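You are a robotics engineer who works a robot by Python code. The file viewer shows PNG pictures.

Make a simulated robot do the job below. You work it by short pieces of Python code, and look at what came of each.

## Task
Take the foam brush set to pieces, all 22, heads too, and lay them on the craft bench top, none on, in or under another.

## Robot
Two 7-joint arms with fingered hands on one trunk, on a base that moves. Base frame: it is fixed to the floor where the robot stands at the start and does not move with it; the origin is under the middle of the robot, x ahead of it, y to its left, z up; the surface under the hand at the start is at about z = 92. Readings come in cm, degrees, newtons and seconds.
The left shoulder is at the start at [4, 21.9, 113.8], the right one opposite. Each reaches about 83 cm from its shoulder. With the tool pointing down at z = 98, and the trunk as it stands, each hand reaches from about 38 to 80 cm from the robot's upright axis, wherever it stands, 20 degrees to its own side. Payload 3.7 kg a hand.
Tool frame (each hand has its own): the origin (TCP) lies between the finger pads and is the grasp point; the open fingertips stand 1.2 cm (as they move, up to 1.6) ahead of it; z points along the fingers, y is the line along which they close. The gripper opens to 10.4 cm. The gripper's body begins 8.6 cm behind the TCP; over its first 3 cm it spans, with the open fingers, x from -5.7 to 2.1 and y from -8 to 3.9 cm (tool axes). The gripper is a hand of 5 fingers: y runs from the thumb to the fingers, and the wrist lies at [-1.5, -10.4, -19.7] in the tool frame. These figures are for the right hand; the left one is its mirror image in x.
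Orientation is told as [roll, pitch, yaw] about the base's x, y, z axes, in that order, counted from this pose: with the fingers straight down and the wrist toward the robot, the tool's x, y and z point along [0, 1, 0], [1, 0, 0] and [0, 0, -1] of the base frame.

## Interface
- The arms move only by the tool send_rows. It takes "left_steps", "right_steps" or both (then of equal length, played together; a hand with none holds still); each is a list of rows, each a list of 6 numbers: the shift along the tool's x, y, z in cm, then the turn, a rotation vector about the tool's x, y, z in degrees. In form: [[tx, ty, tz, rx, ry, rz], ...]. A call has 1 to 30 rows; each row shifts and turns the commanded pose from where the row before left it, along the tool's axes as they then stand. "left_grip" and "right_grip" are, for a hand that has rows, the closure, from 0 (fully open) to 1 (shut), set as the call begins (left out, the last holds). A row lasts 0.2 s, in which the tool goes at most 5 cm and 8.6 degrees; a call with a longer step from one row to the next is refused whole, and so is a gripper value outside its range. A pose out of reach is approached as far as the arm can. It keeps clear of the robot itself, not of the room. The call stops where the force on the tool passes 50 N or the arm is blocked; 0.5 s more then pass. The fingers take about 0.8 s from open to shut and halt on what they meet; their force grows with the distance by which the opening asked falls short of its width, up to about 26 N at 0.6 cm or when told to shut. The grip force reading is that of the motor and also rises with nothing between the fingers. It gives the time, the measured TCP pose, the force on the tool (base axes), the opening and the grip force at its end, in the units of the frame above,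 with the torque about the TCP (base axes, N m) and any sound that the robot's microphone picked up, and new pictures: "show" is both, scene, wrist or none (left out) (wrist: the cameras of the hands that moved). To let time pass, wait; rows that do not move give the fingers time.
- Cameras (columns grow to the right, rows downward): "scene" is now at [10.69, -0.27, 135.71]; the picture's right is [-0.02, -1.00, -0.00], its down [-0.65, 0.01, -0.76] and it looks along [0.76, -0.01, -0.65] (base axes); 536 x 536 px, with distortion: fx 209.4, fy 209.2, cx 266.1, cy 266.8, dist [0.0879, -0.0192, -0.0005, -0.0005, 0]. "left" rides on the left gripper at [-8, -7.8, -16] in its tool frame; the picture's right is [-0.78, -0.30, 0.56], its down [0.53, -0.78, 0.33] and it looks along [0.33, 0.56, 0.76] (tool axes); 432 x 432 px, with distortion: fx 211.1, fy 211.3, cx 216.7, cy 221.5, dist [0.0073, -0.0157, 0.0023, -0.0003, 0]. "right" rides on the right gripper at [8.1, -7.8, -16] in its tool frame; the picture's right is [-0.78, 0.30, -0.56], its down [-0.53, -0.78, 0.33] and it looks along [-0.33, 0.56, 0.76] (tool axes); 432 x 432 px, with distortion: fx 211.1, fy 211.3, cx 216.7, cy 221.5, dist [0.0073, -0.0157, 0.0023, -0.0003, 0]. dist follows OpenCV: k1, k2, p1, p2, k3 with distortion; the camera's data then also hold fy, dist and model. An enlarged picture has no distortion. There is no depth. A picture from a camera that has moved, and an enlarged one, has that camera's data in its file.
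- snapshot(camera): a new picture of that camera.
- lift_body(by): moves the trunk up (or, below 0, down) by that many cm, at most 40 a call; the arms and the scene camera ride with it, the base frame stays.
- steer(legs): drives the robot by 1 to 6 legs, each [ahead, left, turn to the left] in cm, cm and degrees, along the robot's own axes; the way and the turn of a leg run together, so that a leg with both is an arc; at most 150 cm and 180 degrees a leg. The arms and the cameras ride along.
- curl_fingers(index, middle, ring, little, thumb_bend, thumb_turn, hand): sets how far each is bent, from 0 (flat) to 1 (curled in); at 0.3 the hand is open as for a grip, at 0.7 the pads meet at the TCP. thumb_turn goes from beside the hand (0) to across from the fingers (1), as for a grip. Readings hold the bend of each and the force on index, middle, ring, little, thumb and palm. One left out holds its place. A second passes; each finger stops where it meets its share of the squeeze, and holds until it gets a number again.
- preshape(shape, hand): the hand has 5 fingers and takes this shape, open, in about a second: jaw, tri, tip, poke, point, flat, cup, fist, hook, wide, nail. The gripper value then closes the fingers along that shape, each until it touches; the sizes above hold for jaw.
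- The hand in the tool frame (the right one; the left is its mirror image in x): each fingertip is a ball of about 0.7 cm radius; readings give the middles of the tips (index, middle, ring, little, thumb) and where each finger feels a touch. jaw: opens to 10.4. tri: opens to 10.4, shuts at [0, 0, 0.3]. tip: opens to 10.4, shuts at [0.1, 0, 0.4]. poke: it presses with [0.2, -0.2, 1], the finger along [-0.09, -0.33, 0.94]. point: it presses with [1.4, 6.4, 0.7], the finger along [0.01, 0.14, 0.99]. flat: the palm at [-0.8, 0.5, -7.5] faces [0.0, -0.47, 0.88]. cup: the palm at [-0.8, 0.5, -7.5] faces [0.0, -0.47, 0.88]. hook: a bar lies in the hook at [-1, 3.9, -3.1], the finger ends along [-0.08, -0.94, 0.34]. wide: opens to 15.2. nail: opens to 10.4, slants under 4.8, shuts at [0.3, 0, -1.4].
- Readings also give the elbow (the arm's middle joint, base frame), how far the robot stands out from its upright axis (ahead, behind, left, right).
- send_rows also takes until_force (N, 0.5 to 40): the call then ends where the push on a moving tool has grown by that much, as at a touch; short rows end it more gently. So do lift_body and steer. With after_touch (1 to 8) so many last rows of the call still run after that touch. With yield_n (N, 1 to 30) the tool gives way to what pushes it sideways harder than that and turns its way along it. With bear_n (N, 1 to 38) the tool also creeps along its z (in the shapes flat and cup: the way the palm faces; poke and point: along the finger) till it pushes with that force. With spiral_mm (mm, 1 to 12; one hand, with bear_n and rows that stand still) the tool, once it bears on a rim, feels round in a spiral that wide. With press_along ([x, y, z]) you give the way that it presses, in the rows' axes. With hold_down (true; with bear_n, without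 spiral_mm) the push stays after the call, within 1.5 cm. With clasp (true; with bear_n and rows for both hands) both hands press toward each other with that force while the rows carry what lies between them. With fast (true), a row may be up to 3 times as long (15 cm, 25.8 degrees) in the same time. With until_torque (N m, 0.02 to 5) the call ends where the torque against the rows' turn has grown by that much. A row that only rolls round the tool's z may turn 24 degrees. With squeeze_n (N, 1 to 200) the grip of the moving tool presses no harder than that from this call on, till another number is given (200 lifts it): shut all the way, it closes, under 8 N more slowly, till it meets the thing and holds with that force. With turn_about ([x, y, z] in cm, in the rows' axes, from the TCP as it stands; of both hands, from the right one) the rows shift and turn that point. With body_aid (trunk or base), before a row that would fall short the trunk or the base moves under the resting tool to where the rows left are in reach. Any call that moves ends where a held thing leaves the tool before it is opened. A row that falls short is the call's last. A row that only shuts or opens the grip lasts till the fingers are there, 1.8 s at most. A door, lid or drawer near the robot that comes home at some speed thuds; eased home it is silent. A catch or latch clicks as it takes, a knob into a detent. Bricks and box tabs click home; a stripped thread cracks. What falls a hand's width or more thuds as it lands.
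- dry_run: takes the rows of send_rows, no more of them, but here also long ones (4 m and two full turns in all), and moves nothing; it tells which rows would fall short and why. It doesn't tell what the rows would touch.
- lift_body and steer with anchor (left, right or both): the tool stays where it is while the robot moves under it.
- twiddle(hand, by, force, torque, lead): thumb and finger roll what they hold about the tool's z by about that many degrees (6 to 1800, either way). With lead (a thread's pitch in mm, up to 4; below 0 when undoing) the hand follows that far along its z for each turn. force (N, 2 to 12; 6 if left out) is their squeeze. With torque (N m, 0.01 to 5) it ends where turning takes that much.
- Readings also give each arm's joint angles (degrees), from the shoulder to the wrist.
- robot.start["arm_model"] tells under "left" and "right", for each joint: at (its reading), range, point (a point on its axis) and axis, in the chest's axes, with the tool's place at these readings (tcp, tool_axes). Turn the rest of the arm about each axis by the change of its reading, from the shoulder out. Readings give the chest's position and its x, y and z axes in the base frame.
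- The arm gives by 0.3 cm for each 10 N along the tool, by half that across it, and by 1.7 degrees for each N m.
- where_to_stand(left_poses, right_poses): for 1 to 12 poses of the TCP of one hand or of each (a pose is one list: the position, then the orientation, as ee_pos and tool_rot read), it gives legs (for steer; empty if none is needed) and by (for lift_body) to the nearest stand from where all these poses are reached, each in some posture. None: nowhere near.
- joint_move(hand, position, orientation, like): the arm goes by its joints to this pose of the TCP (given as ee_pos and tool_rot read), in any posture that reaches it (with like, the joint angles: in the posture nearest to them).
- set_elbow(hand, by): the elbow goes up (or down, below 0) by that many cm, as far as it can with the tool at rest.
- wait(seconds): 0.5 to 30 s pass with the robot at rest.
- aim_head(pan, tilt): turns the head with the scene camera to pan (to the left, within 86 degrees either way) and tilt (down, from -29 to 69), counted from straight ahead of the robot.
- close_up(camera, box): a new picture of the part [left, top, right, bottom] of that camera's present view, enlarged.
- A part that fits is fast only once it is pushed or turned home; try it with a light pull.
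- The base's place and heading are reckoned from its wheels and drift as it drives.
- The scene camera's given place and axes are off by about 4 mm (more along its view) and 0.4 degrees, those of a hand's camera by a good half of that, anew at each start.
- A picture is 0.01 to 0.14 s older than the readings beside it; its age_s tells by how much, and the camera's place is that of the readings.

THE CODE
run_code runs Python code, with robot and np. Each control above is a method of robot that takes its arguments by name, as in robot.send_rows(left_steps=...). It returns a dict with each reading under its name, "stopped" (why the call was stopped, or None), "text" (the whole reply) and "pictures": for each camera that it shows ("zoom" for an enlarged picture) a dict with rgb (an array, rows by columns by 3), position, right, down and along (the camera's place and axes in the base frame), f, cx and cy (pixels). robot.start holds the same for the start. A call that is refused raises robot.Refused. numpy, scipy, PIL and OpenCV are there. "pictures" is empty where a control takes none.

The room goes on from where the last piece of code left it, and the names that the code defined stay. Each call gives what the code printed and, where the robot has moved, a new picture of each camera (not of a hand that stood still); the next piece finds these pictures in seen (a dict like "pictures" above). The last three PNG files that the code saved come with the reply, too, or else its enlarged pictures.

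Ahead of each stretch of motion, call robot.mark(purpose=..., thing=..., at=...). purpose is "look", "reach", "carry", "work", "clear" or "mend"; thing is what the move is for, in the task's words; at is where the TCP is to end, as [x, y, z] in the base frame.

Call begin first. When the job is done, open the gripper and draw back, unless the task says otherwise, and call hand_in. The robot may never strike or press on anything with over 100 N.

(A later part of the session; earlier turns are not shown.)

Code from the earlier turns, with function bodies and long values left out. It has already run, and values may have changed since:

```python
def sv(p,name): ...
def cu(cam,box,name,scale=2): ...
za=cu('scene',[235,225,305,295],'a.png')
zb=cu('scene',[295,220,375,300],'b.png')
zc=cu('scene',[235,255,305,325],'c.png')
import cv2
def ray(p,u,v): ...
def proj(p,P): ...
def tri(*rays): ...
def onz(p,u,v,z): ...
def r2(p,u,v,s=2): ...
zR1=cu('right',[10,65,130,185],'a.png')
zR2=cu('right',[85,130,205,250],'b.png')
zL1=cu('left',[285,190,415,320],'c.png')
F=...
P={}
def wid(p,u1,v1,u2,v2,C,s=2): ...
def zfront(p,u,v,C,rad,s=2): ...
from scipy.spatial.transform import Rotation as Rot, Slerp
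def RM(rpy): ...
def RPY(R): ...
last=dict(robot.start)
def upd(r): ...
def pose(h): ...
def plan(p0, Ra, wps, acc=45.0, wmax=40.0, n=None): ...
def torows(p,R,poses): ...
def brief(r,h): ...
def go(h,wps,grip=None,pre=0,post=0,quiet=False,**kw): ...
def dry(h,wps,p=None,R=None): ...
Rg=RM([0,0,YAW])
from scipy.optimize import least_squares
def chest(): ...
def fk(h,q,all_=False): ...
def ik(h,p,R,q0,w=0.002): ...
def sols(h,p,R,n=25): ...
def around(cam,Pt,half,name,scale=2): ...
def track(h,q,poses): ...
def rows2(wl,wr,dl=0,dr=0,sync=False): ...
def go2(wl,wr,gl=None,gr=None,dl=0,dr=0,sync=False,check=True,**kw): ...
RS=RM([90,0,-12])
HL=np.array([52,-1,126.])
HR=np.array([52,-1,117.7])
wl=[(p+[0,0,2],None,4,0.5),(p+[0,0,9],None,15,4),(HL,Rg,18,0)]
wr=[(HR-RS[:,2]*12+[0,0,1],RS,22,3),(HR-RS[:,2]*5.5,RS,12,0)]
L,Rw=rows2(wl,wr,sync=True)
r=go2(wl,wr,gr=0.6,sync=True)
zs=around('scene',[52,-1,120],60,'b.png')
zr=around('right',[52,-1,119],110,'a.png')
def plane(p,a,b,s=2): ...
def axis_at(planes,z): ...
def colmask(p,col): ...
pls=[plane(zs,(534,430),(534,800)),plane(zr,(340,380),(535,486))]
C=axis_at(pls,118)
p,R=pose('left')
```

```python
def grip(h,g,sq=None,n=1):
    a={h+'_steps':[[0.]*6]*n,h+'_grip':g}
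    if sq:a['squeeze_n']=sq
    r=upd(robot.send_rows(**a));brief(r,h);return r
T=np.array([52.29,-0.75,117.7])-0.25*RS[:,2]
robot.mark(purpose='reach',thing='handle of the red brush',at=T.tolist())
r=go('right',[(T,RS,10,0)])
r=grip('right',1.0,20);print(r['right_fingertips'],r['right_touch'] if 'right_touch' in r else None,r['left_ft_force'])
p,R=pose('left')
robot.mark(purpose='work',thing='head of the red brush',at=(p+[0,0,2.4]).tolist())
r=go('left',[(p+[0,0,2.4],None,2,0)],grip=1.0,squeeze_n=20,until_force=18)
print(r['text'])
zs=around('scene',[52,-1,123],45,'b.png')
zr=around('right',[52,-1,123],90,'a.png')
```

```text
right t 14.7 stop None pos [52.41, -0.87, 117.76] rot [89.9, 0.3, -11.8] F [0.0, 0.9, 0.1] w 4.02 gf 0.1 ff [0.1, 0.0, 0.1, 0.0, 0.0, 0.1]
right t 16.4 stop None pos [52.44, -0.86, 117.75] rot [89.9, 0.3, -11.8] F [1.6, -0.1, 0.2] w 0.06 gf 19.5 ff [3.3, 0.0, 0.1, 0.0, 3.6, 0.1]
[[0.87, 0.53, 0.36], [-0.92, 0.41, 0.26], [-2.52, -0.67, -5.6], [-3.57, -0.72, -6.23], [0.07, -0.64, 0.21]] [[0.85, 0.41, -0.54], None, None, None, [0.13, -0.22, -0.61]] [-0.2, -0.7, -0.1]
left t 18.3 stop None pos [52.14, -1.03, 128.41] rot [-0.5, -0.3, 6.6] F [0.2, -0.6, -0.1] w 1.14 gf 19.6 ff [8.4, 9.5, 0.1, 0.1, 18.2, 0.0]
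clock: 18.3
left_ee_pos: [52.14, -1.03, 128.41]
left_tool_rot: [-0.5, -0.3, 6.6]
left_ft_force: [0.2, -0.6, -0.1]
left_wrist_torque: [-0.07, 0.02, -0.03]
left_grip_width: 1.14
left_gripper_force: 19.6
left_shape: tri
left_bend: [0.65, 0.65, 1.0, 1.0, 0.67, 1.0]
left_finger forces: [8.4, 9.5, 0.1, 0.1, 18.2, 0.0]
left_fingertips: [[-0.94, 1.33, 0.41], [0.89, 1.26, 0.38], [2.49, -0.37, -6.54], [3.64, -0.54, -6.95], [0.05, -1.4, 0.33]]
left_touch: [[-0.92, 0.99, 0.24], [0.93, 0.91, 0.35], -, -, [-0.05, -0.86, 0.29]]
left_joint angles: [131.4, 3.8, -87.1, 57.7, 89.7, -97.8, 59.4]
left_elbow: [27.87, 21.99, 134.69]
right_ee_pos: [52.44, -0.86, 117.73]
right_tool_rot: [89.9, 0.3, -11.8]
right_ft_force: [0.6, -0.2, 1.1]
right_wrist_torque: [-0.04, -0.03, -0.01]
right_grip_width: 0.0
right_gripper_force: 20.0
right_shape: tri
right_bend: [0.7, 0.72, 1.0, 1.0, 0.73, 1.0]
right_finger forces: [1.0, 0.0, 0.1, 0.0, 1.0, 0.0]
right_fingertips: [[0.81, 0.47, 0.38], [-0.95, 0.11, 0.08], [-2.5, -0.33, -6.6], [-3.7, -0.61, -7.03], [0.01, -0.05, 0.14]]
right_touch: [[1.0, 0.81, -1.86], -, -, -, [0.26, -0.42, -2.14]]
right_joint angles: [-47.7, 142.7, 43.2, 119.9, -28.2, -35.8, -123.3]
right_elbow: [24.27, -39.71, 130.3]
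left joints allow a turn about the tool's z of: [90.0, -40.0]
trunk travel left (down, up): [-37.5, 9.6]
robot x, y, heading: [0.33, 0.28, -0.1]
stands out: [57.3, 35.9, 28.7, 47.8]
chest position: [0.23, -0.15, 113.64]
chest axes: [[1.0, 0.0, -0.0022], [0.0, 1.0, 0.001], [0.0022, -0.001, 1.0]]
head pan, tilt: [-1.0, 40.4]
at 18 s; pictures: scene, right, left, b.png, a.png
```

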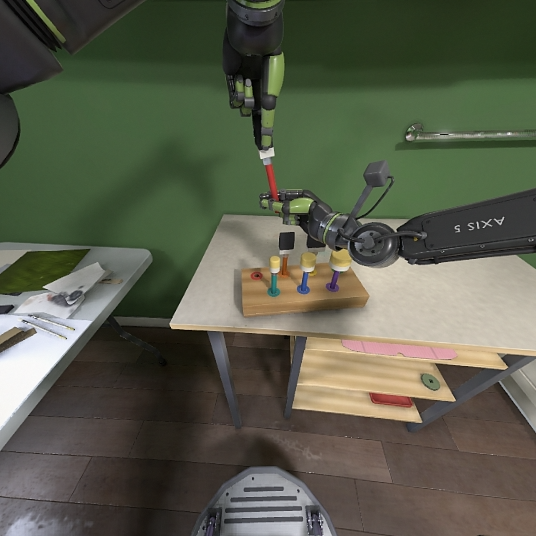

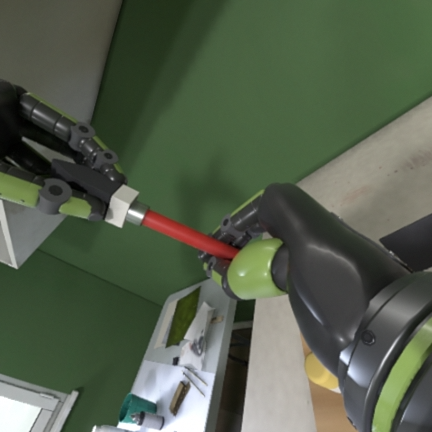

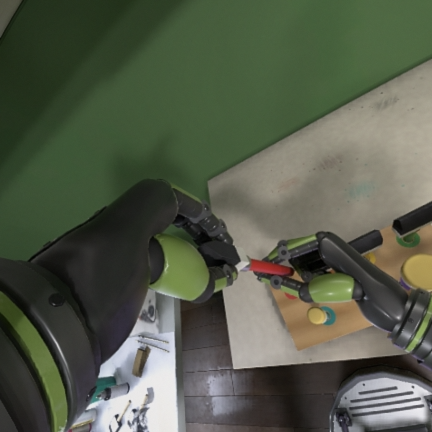

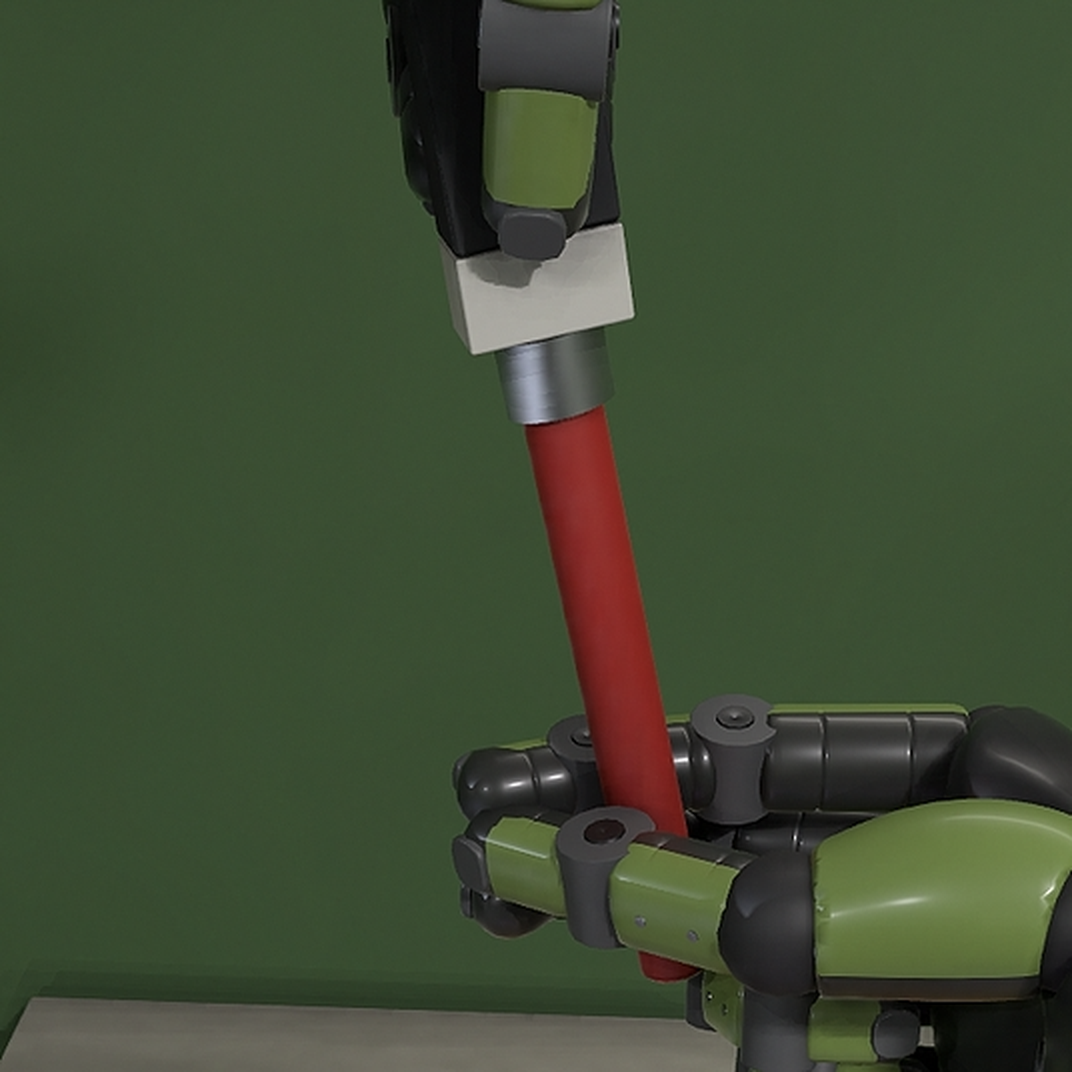

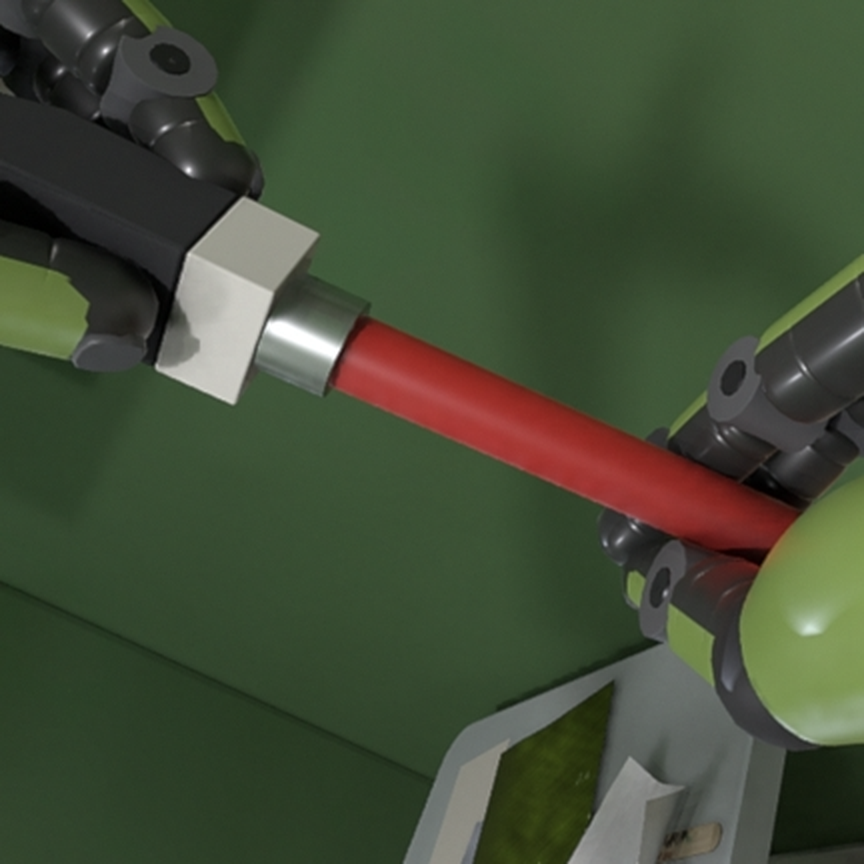

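```python
zl=around('left',[52.4,-2,118],45,'a.png')
zs=around('scene',[52,-2,120],55,'b.png')
zr=around('right',[52,-2,121],100,'c.png')
for h in('left','right'):
    p,R=pose(h)
    for i in(0,1,4):
        t=p+R@np.array(last[h+'_fingertips'][i]);print(h,i,t,proj(zl,t)*2,proj(zs,t)*2,proj(zr,t)*2)
```

```text
left 0 [ 53.57  -1.81 128.02] [ 12.9  169.29] [530.77  64.59] [126.76 176.16]
left 1 [ 53.29  -0.   128.03] [-129.62  264.99] [431.34  67.36] [ 88.17 242.63]
left 4 [ 50.75  -1.14 128.07] [ 19.13 468.09] [497.26  94.69] [ 22.84 298.95]
right 0 [ 52.98  -0.58 118.54] [310.64 426.69] [467.48 585.91] [504.58 487.19]
right 1 [ 52.56  -0.8  116.78] [384.63 470.34] [478.64 673.9 ] [570.41 537.51]
right 4 [ 52.42  -0.71 117.74] [355.23 472.17] [474.17 633.46] [532.24 523.77]
at 18 s; pictures: a.png, b.png, c.png
```

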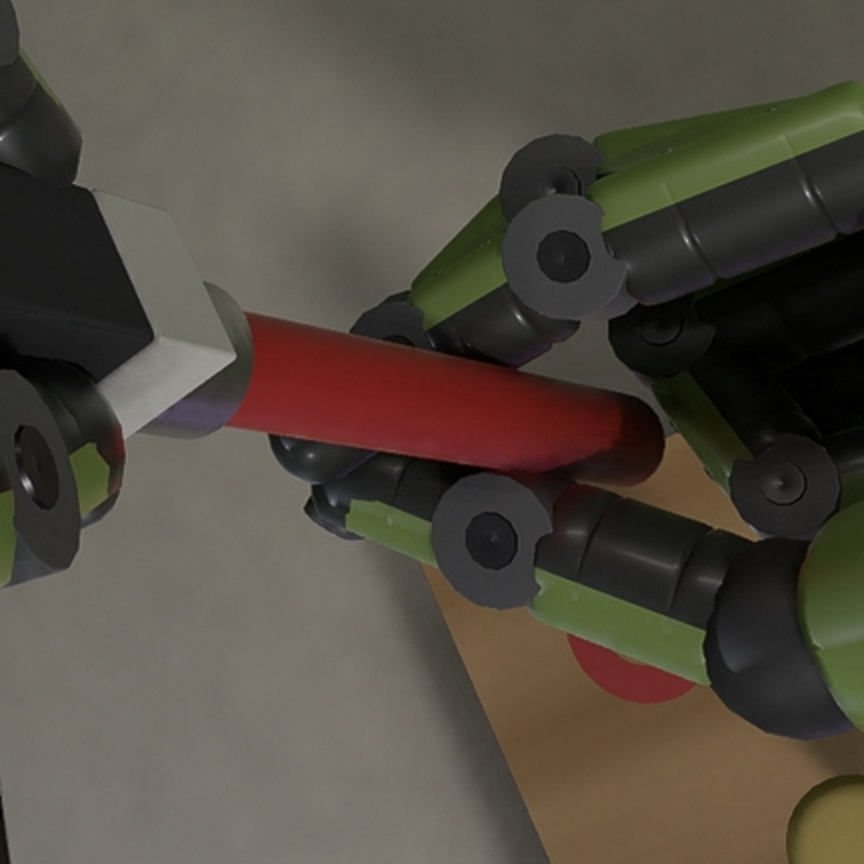

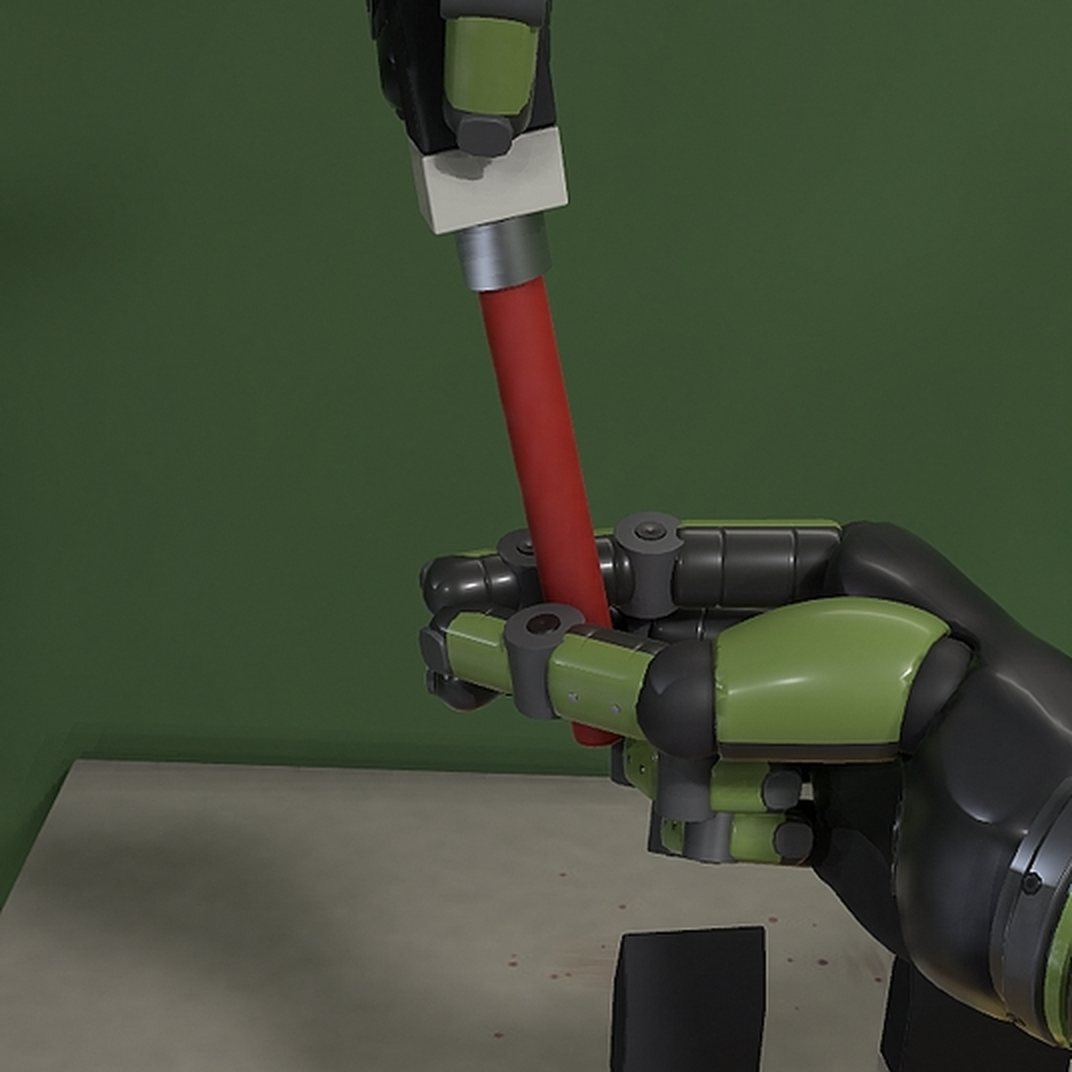

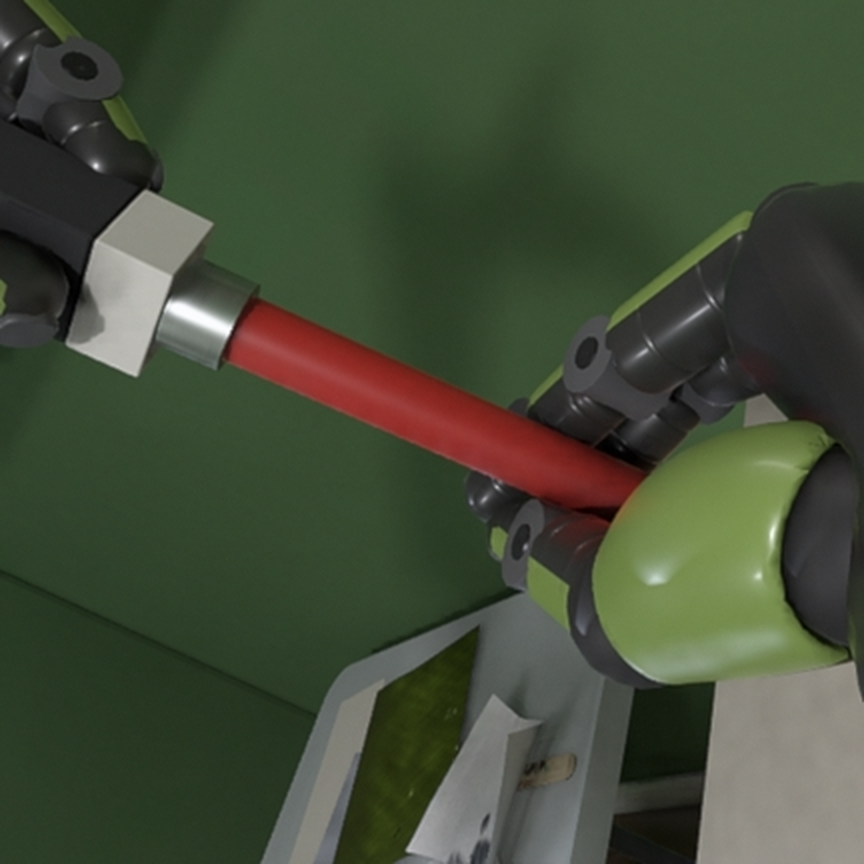

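```python
CAL={c:np.zeros(6) for c in('scene','left','right')}
def cal(p,cam,x=None):
    x=CAL[cam] if x is None else x
    M=np.array([p['right'],p['down'],p['along']],float).T
    M2=M@Rot.from_rotvec(np.radians(x[3:])).as_matrix()
    q=dict(p);q['position']=np.array(p['position'],float)+M@x[:3];q['right'],q['down'],q['along']=M2.T
    return q
camof={id(za):'scene',id(zb):'scene',id(zc):'scene',id(zR1):'right',id(zR2):'right',id(zL1):'left'}
OBS=[[(p,camof[id(p)],a,b) for p,a,b in v] for k,v in F.items() if k not in('green_ring',)]
# plate corner and ferrule, present pictures
OBS.append([(zs,'scene',568,203),(zr,'right',169,273+0),(zl,'left',0,0)][:0])
OBS=[o for o in OBS if o]
OBS.append([(zs,'scene',554,127),(zr,'right',91,238),(zl,'left',157,336)])
OBS.append([(zs,'scene',568,203),(zr,'right',169,273),(zl,'left',234,355)])
OBS.append([(zs,'scene',436,234),(zr,'right',137,377)])
pl_,Rl_=pose('left');pr_,Rr_=pose('right')
KN=[(zs,'scene',456,583,pr_+Rr_@np.array(last['right_fingertips'][0])),(zs,'scene',487,97,pl_+Rl_@np.array(last['left_fingertips'][4])),
    (zl,'left',318,430,pr_+Rr_@np.array(last['right_fingertips'][0])),(zr,'right',497,492,pr_+Rr_@np.array(last['right_fingertips'][0])),
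    (zr,'right',126,170,pl_+Rl_@np.array(last['left_fingertips'][0]))]
names=['scene','left','right']
def res(x):
    X=dict(zip(names,x.reshape(3,6)));out=[]
    for o in OBS:
        rs=[r2(cal(p,c,X[c]),a,b) for p,c,a,b in o];Pt,_=tri(*rs)
        for oo,d in rs: out+=list(np.cross(Pt-oo,d)/0.05)
    for p,c,a,b,Pt in KN:
        oo,d=r2(cal(p,c,X[c]),a,b);out+=list(np.cross(Pt-oo,d)/0.1)
    out+=list(X['scene']/np.array([.3,.3,.5,.3,.3,.3]))+list(X['left']/np.array([.15,.15,.25,.17,.17,.17]))+list(X['right']/np.array([.15,.15,.25,.17,.17,.17]))
    return np.array(out)
s=least_squares(res,np.zeros(18),loss='soft_l1');print(s.x.reshape(3,6),np.sqrt(np.mean(res(np.zeros(18))**2)),np.sqrt(np.mean(s.fun**2)))
CAL=dict(zip(names,s.x.reshape(3,6)))
for k,v in F.items():
    P[k],e=tri(*[r2(cal(p,camof[id(p)]),a,b) for p,a,b in v]); print(k,P[k],np.round(e,2))
pls=[plane(cal(zs,'scene'),(514,290),(571,600)),plane(cal(zr,'right'),(245,331),(545,468)),plane(cal(zl,'left'),(250,373),(600,435))]
for z in(124,120,116):print(axis_at(pls,z),axis_at(pls[:2],z),axis_at(pls[1:],z))
```

```text
[[ 0.26  0.12 -0.36  0.01  0.08 -0.09]
 [-0.12  0.01 -0.36  0.16 -0.08 -0.07]
 [ 0.28  0.01 -0.03  0.   -0.15  0.08]] 1.8770254027308648 0.41636212955269886
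blk_back_left [56.13  5.76 96.1 ] [0.01 0.03 0.02]
blk_front_left [42.5   4.44 96.11] [0. 0.]
blk_front_right [ 45.42 -26.74  96.16] [0. 0.]
teal_ring [46.96 -3.14 96.17] [0.   0.02 0.02]
red_ring [53.16  1.31 96.09] [0.02 0.02]
orange_ring [53.87 -6.36 96.09] [0. 0.]
yellow_ring [ 54.62 -14.04  96.01] [0.06 0.07 0.01]
blue_ring [ 47.78 -10.83  96.07] [0.06 0.07 0.04]
purple_ring [ 48.52 -18.47  96.13] [0.01 0.01]
green_ring [ 55.28 -21.66  96.19] [0.02 0.02]
red_top_l [ 53.11   2.54 109.48] [0.02 0.06 0.06]
red_top_r [ 53.37   0.1  109.5 ] [0.03 0.03 0.02]
red_plate_bl [ 52.13   2.44 103.74] [0.01 0.   0.01]
red_plate_br [ 52.4   -0.02 103.71] [0.01 0.02 0.02]
red_plate_tr [ 52.4   -0.03 105.02] [0.02 0.04 0.02]
or_top_l [ 53.89  -4.59 109.42] [0.05 0.06 0.05]
or_top_r [ 54.12  -8.09 109.51] [0.01 0.02 0.03]
or_plate_bl [ 52.87  -4.71 103.66] [0.02 0.03 0.03]
or_plate_br [ 53.18  -8.19 103.7 ] [0.02 0.01 0.01]
ye_top_l [ 54.48 -11.8  109.46] [0.02 0.02]
ye_top_r [ 54.85 -16.27 109.52] [0.02 0.02]
ye_plate_bl [ 53.49 -11.89 103.8 ] [0.05 0.05 0.02]
ye_plate_br [ 53.95 -16.38 103.72] [0.03 0.03]
gr_top_l [ 55.22 -18.94 109.42] [0.02 0.02]
gr_top_r [ 55.62 -24.48 109.52] [0.01 0.01]
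gr_plate_br [ 54.88 -24.65 103.58] [0.01 0.01]
teal_top [ 47.03  -3.15 106.94] [0.02 0.   0.02]
blue_top [ 47.68 -10.76 107.  ] [0.03 0.03]
purple_top [ 48.42 -18.38 106.97] [0.03 0.03]
[ 52.18  -1.9  124.  ] [ 52.17  -1.9  124.  ] [ 52.2   -1.87 124.  ]
[ 52.17  -2.72 120.  ] [ 52.13  -2.73 120.  ] [ 52.39  -2.4  120.  ]
[ 52.17  -3.54 116.  ] [ 52.09  -3.55 116.  ] [ 52.58  -2.92 116.  ]
at 18 s; pictures: none, as the robot has not moved
```

```python
def frame_for_rod(up,zhint):
    x=up/np.linalg.norm(up);z=zhint-(zhint@x)*x;z/=np.linalg.norm(z);return np.array([x,np.cross(z,x),z]).T
A=axis_at(pls[:2],124);B=axis_at(pls[:2],116);up=(A-B)/np.linalg.norm(A-B)
Rr=frame_for_rod(up,RS[:,2]);C=axis_at(pls[:2],119.8);T=C-0.42*Rr[:,2];print(RPY(Rr),T)
robot.mark(purpose='mend',thing='handle of the red brush, grip anew',at=T.tolist())
r=go('right',[(T,Rr,6,0)],grip=0.72,pre=1)
print(r['right_fingertips'])
zs=around('scene',C,50,'b.png');zr=around('right',C+up*2,90,'a.png');zl=around('left',C,50,'c.png')
def rodplane(p,cam,col,A,B,tol=1.2):
    # fit the centre line of a coloured rod between the world points A and B
    q=cal(p,cam);m=colmask(p,col).astype(np.float32)
    a,b=proj(q,A),proj(q,B);d=(b-a)/np.linalg.norm(b-a);n=np.array([-d[1],d[0]])
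    pts=[];ws=[]
    for t in np.linspace(0,1,25):
        W=np.array(A)+(np.array(B)-np.array(A))*t;c=proj(q,W)
        sc=np.linalg.norm(proj(q,W+np.cross(W-q['position'],np.array(B)-np.array(A))/np.linalg.norm(np.cross(W-q['position'],np.array(B)-np.array(A))))-c)
        ss=np.arange(-(0.6+tol)*sc,(0.6+tol)*sc,0.5);xy=(c+ss[:,None]*n).astype(np.float32)
        val=cv2.remap(m,xy[None,:,0],xy[None,:,1],cv2.INTER_LINEAR)[0]
        idx=np.where(val>0.5)[0]
        if len(idx)<4:continue
        runs=np.split(idx,np.where(np.diff(idx)>6)[0]+1);run=max(runs,key=len)
        w=(ss[run[-1]]-ss[run[0]])/sc
        if 1.05<w<1.45: pts.append(c+n*(ss[run[0]]+ss[run[-1]])/2);ws.append(w)
    if len(pts)<5: print(cam,'few points',len(pts));return None
    ds=np.array([ray(q,*x)[1] for x in pts]);nn=np.linalg.svd(ds)[2][-1]
    e=ds@nn;k=np.abs(e)<max(2*np.std(e),1e-4);nn=np.linalg.svd(ds[k])[2][-1]
    print(cam,len(pts),'w',round(np.mean(ws),2),'rms',round(np.std(ds[k]@nn)*30,3))
    return nn,nn@q['position']
def intool(h,W):
    p,R=pose(h);return R.T@(np.array(W)-p)
pls=[rodplane(zs,'scene','red',C+up*4.5,C-up*4),rodplane(zr,'right','red',C+up*4.5,C+up*0.5)]
for z in(123,119.8,117):print(axis_at(pls,z),intool('right',axis_at(pls,z)))
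```

```text
[ 78.49  -1.85 -12.  ] [ 52.04  -3.17 119.88]
right t 21.3 stop None pos [51.73, -3.22, 119.91] rot [78.8, -1.7, -12.2] F [0.5, -0.6, 0.0] w 3.01 gf 0.1 ff [0.1, 0.0, 0.0, 0.1, 0.0, 0.0]
[[0.94, 2.19, 0.34], [-0.83, 2.14, 0.34], [-2.45, -0.74, -5.5], [-3.62, -0.76, -6.04], [0.0, -2.19, 0.2]]
scene 19 w 1.21 rms 0.006
right 25 w 1.16 rms 0.015
[ 52.08  -1.61 123.  ] [3.35 0.1  1.02]
[ 52.05  -2.04 119.8 ] [0.13 0.06 1.22]
[ 52.03  -2.41 117.  ] [-2.69  0.03  1.41]
at 21 s; pictures: scene, right, b.png, a.png, c.png
```

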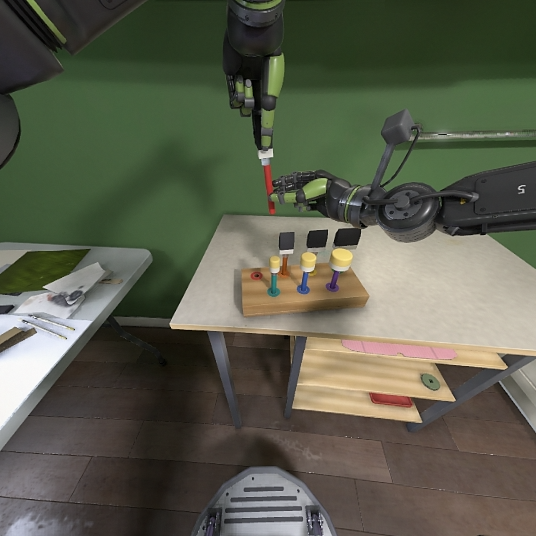

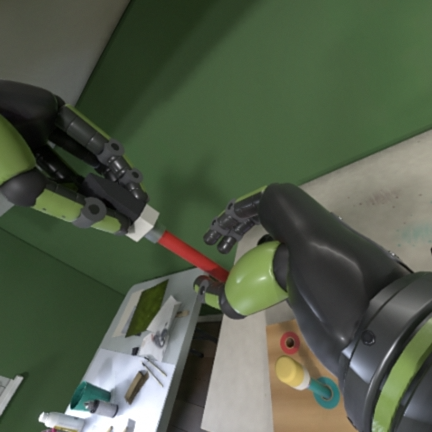

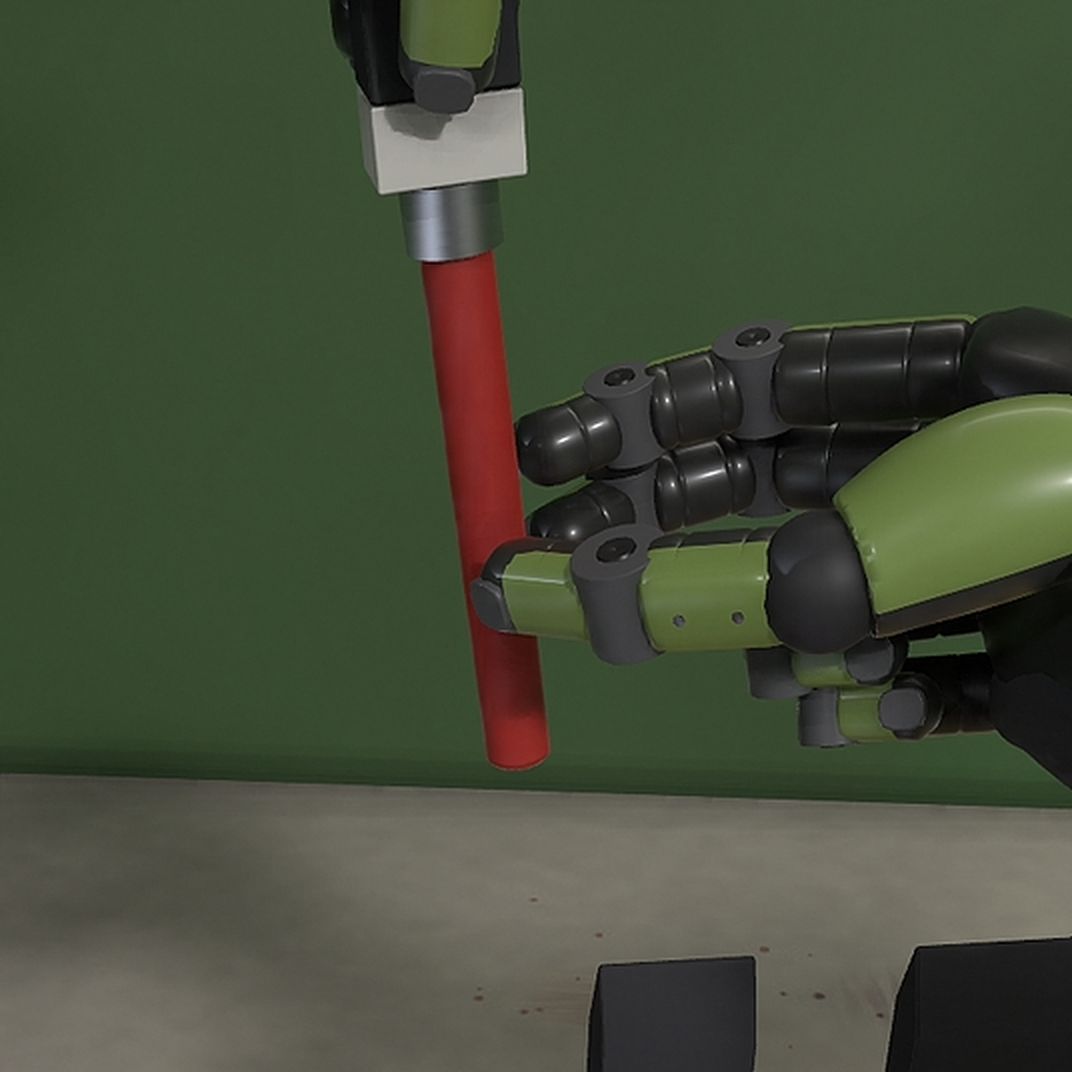

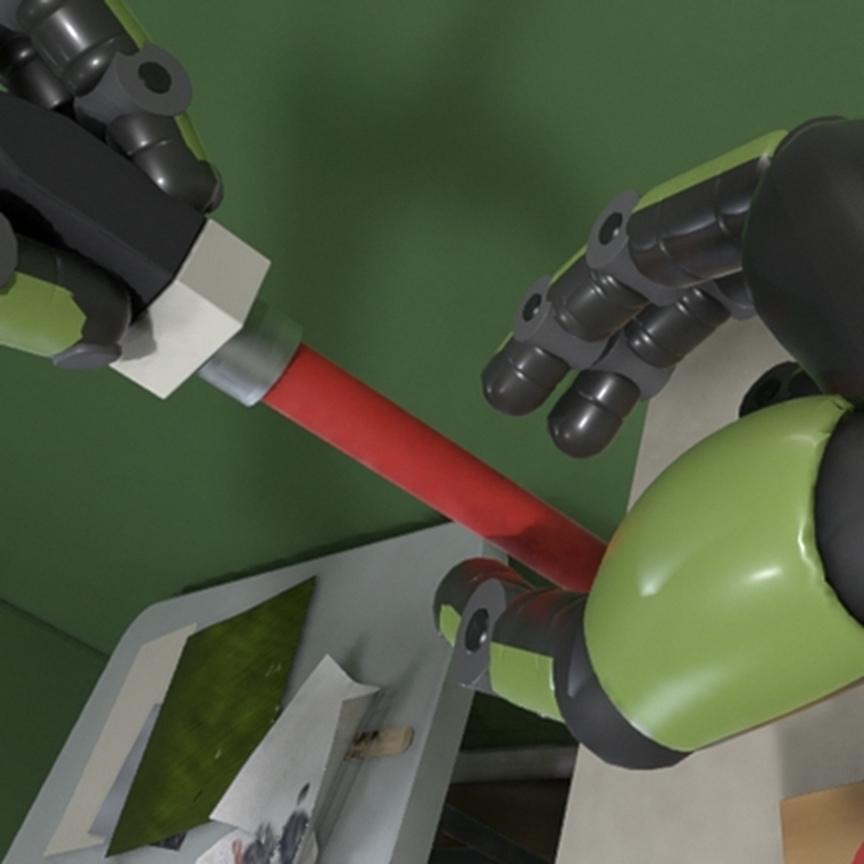

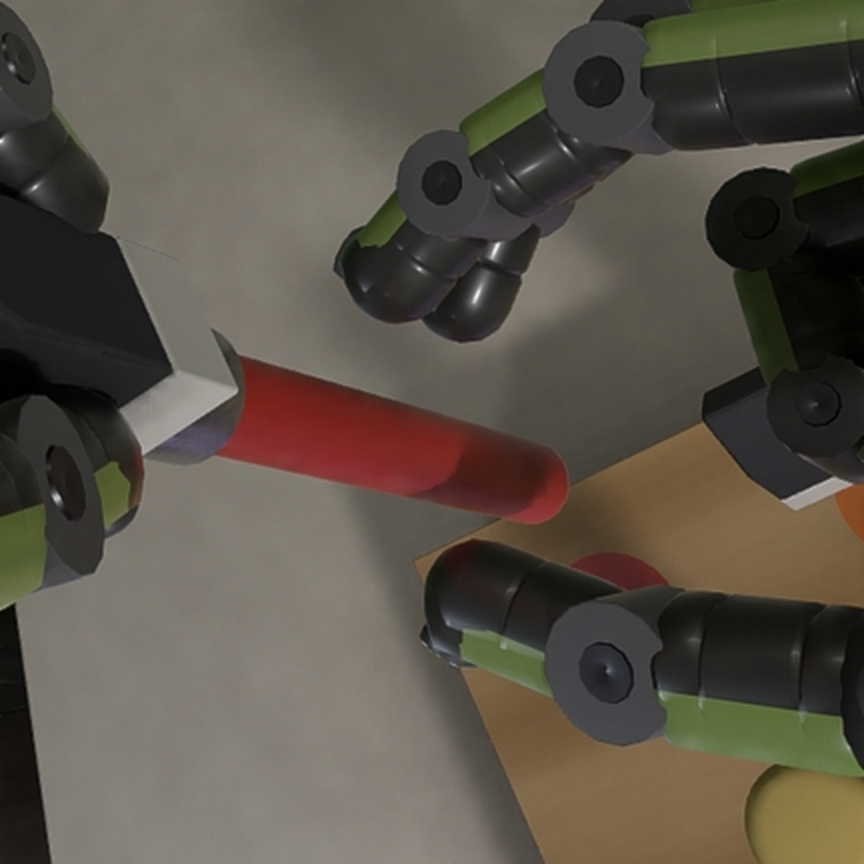

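```python
def rod_from(pls,z):
    A=axis_at(pls,z+3);B=axis_at(pls,z-3);return (A+B)/2,(A-B)/np.linalg.norm(A-B)
def seerod(col,C,up,h='right',top=4.3,save=True):
    global zs,zr
    zs=around('scene',C,50,'b.png');zr=around(h,C+up*2,90,'a.png')
    pls=[rodplane(zs,'scene',col,C+up*top,C-up*4),rodplane(zr,h,col,C+up*top,C-up*1)]
    C,up=rod_from(pls,C[2]);p,R=pose(h)
    a=R.T@(C-p);d=R.T@up;a=a-d*a[0]/d[0]
    print('rod',C,up,'in tool',a,d);return C,up,a
C,up=rod_from(pls,119.9)
Rr=frame_for_rod(up,RS[:,2]);T=C-0.38*Rr[:,2]
r=go('right',[(T,Rr,4,0)])
C,up,a=seerod('red',C,up)
if 0.28<a[2]<0.55 and abs(a[1])<0.3:
    r=grip('right',1.0,12,n=1);print(r['right_fingertips'],r.get('right_touch'),r['left_ft_force'])
    r=upd(robot.wait(seconds=0.5));brief(r,'right');print(r['right_fingertips'],r.get('right_touch'),r['left_ft_force'])
    C,up,a=seerod('red',C,up)
```

```text
right t 22.2 stop None pos [52.04, -2.28, 119.94] rot [82.2, -1.1, -12.3] F [-0.2, 0.0, 0.1] w 3.01 gf 0.1 ff [0.1, 0.0, 0.0, 0.0, 0.1, 0.0]
scene 19 w 1.21 rms 0.01
right 25 w 1.18 rms 0.014
rod [ 52.1  -2.  119.9] [0.   0.13 0.99] in tool [0.   0.   0.29] [ 1.   -0.   -0.01]
right t 23.5 stop None pos [52.05, -2.32, 119.94] rot [82.2, -1.1, -12.3] F [-0.4, -0.8, -0.3] w 0.72 gf 12.4 ff [5.4, 3.7, 0.1, 0.0, 8.6, 0.0]
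[[0.88, 0.82, 0.45], [-0.82, 0.86, 0.35], [-2.52, -0.65, -5.72], [-3.55, -0.87, -6.37], [0.03, -1.43, 0.31]] [[0.94, 0.39, 0.43], [-0.8, 0.32, 0.38], None, None, [-0.05, -0.79, 0.36]] [-0.5, 0.3, -0.2]
right t 24.0 stop None pos [52.04, -2.31, 119.94] rot [82.2, -1.1, -12.3] F [0.0, -0.1, -0.3] w 0.72 gf 11.6 ff [7.1, 4.6, 0.0, 0.0, 11.4, 0.1]
[[0.88, 0.82, 0.45], [-0.91, 0.92, 0.34], [-2.5, -0.68, -6.23], [-3.59, -0.72, -6.67], [0.0, -1.28, 0.31]] [[0.9, 0.39, 0.45], [-0.93, 0.38, 0.41], None, None, [0.06, -0.85, 0.41]] [-0.4, -0.3, -0.6]
scene 19 w 1.21 rms 0.007
right 21 w 1.2 rms 0.026
rod [ 52.05  -1.91 119.9 ] [0.01 0.12 0.99] in tool [ 0.   -0.08  0.4 ] [ 1.    0.01 -0.02]
at 24 s; pictures: scene, right, b.png, a.png
```

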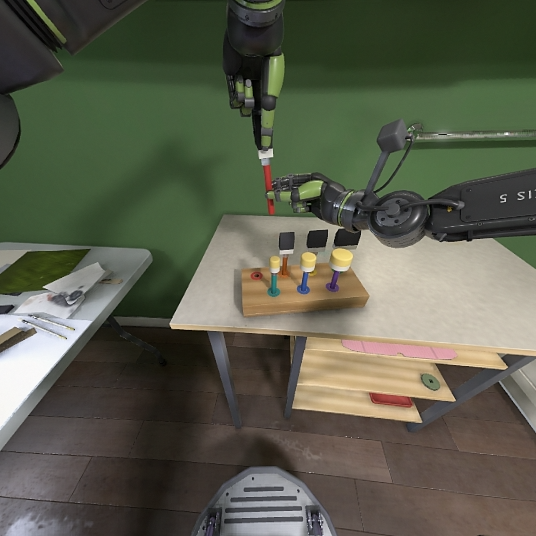

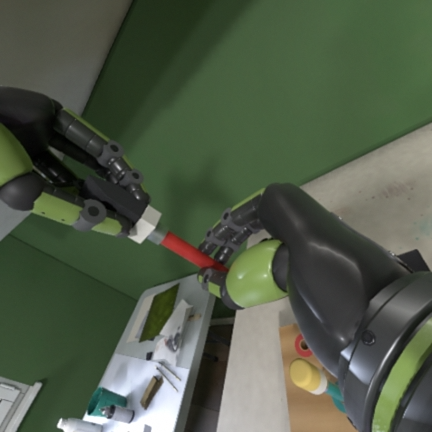

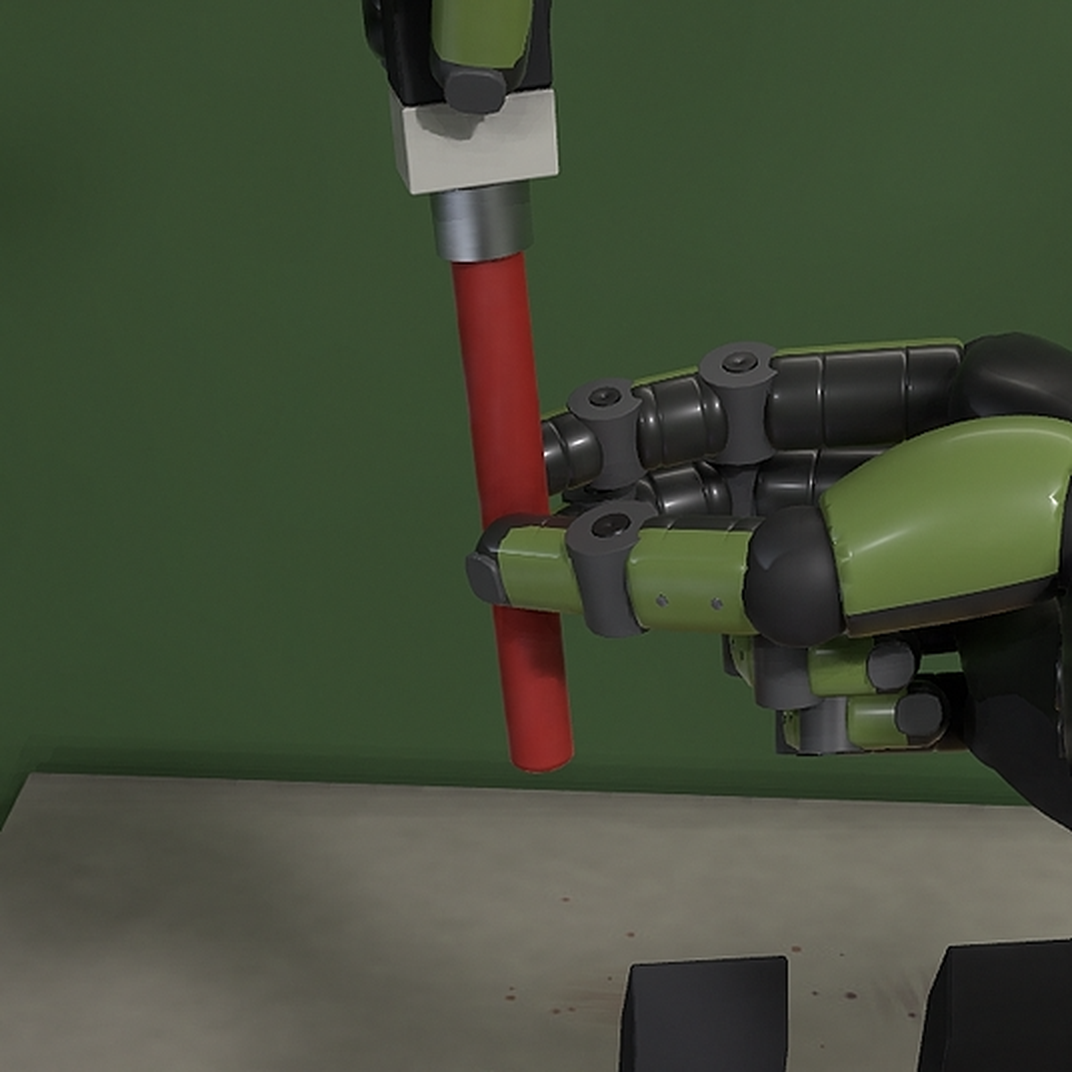

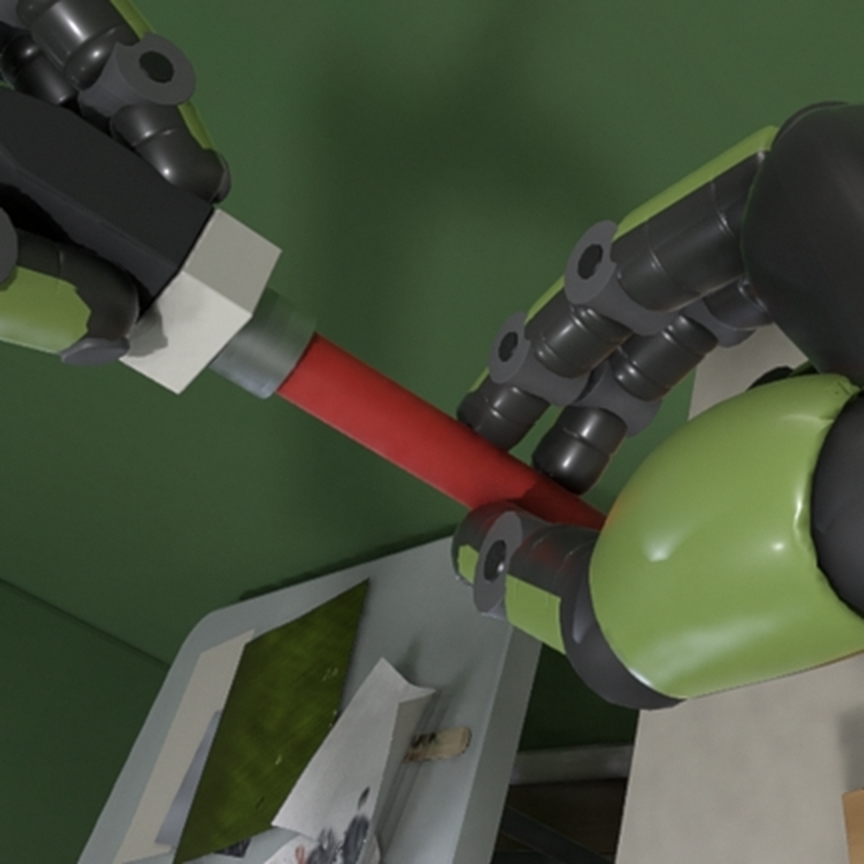

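```python
p,R=pose('left')
robot.mark(purpose='work',thing='head of the red brush',at=(p+up*2).tolist())
r=go('left',[(p+up*2.0,None,1.5,0)],until_force=8)
print(r['left_ee_pos']-p);brief(r,'right');print(r['right_fingertips'],r.get('right_touch'),r.get('left_touch'));print([l for l in r['text'].split('\n') if 'sound' in l or 'stop' in l or 'heard' in l]);print(list(r.keys()))
zs=around('scene',C+up*4,45,'b.png');zr=around('right',C+up*4,80,'a.png')
```

```text
left t 25.9 stop stopped in row 7 (right hand): the held thing left the tool; the commanded pose is now the measured one pos [52.13, -0.79, 130.02] rot [-0.2, -0.1, 6.5] F [0.9, 0.5, -0.2] w 1.13 gf 20.6 ff [7.4, 11.2, 0.1, 0.0, 18.8, 0.0]
[-0.01  0.24  1.65]
right t 25.9 stop stopped in row 7 (right hand): the held thing left the tool; the commanded pose is now the measured one pos [52.08, -2.32, 119.94] rot [82.2, -1.1, -12.3] F [-0.1, -0.1, 0.5] w 0.01 gf 5.2 ff [0.1, 0.0, 0.0, 0.0, 0.0, 0.1]
[[0.81, 0.22, 0.47], [-0.97, 0.33, 0.26], [-2.53, -0.68, -5.97], [-3.62, -0.9, -6.56], [0.05, -0.75, 0.26]] None [[-0.94, 0.87, 0.36], [0.95, 0.91, 0.4], None, None, [0.01, -0.93, 0.3]]
['stopped in row 7 (right hand): the held thing left the tool; the commanded pose is now the measured one']
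['stopped', 'text', 'clock', 'left_ee_pos', 'left_tool_rot', 'left_ft_force', 'left_wrist_torque', 'left_grip_width', 'left_gripper_force', 'left_shape', 'left_bend', 'left_finger forces', 'left_fingertips', 'left_touch', 'left_joint angles', 'left_elbow', 'right_ee_pos', 'right_tool_rot', 'right_ft_force', 'right_wrist_torque', 'right_grip_width', 'right_gripper_force', 'right_shape', 'right_bend', 'right_finger forces', 'right_fingertips', 'right_joint angles', 'right_elbow', "left joints allow a turn about the tool's z of", 'trunk travel left (down, up)', 'robot x, y, heading', 'stands out', 'chest position', 'chest axes', 'head pan, tilt', 'stopped in row 7 (right hand)', 'pictures']
at 26 s; pictures: scene, right, left, b.png, a.png
```

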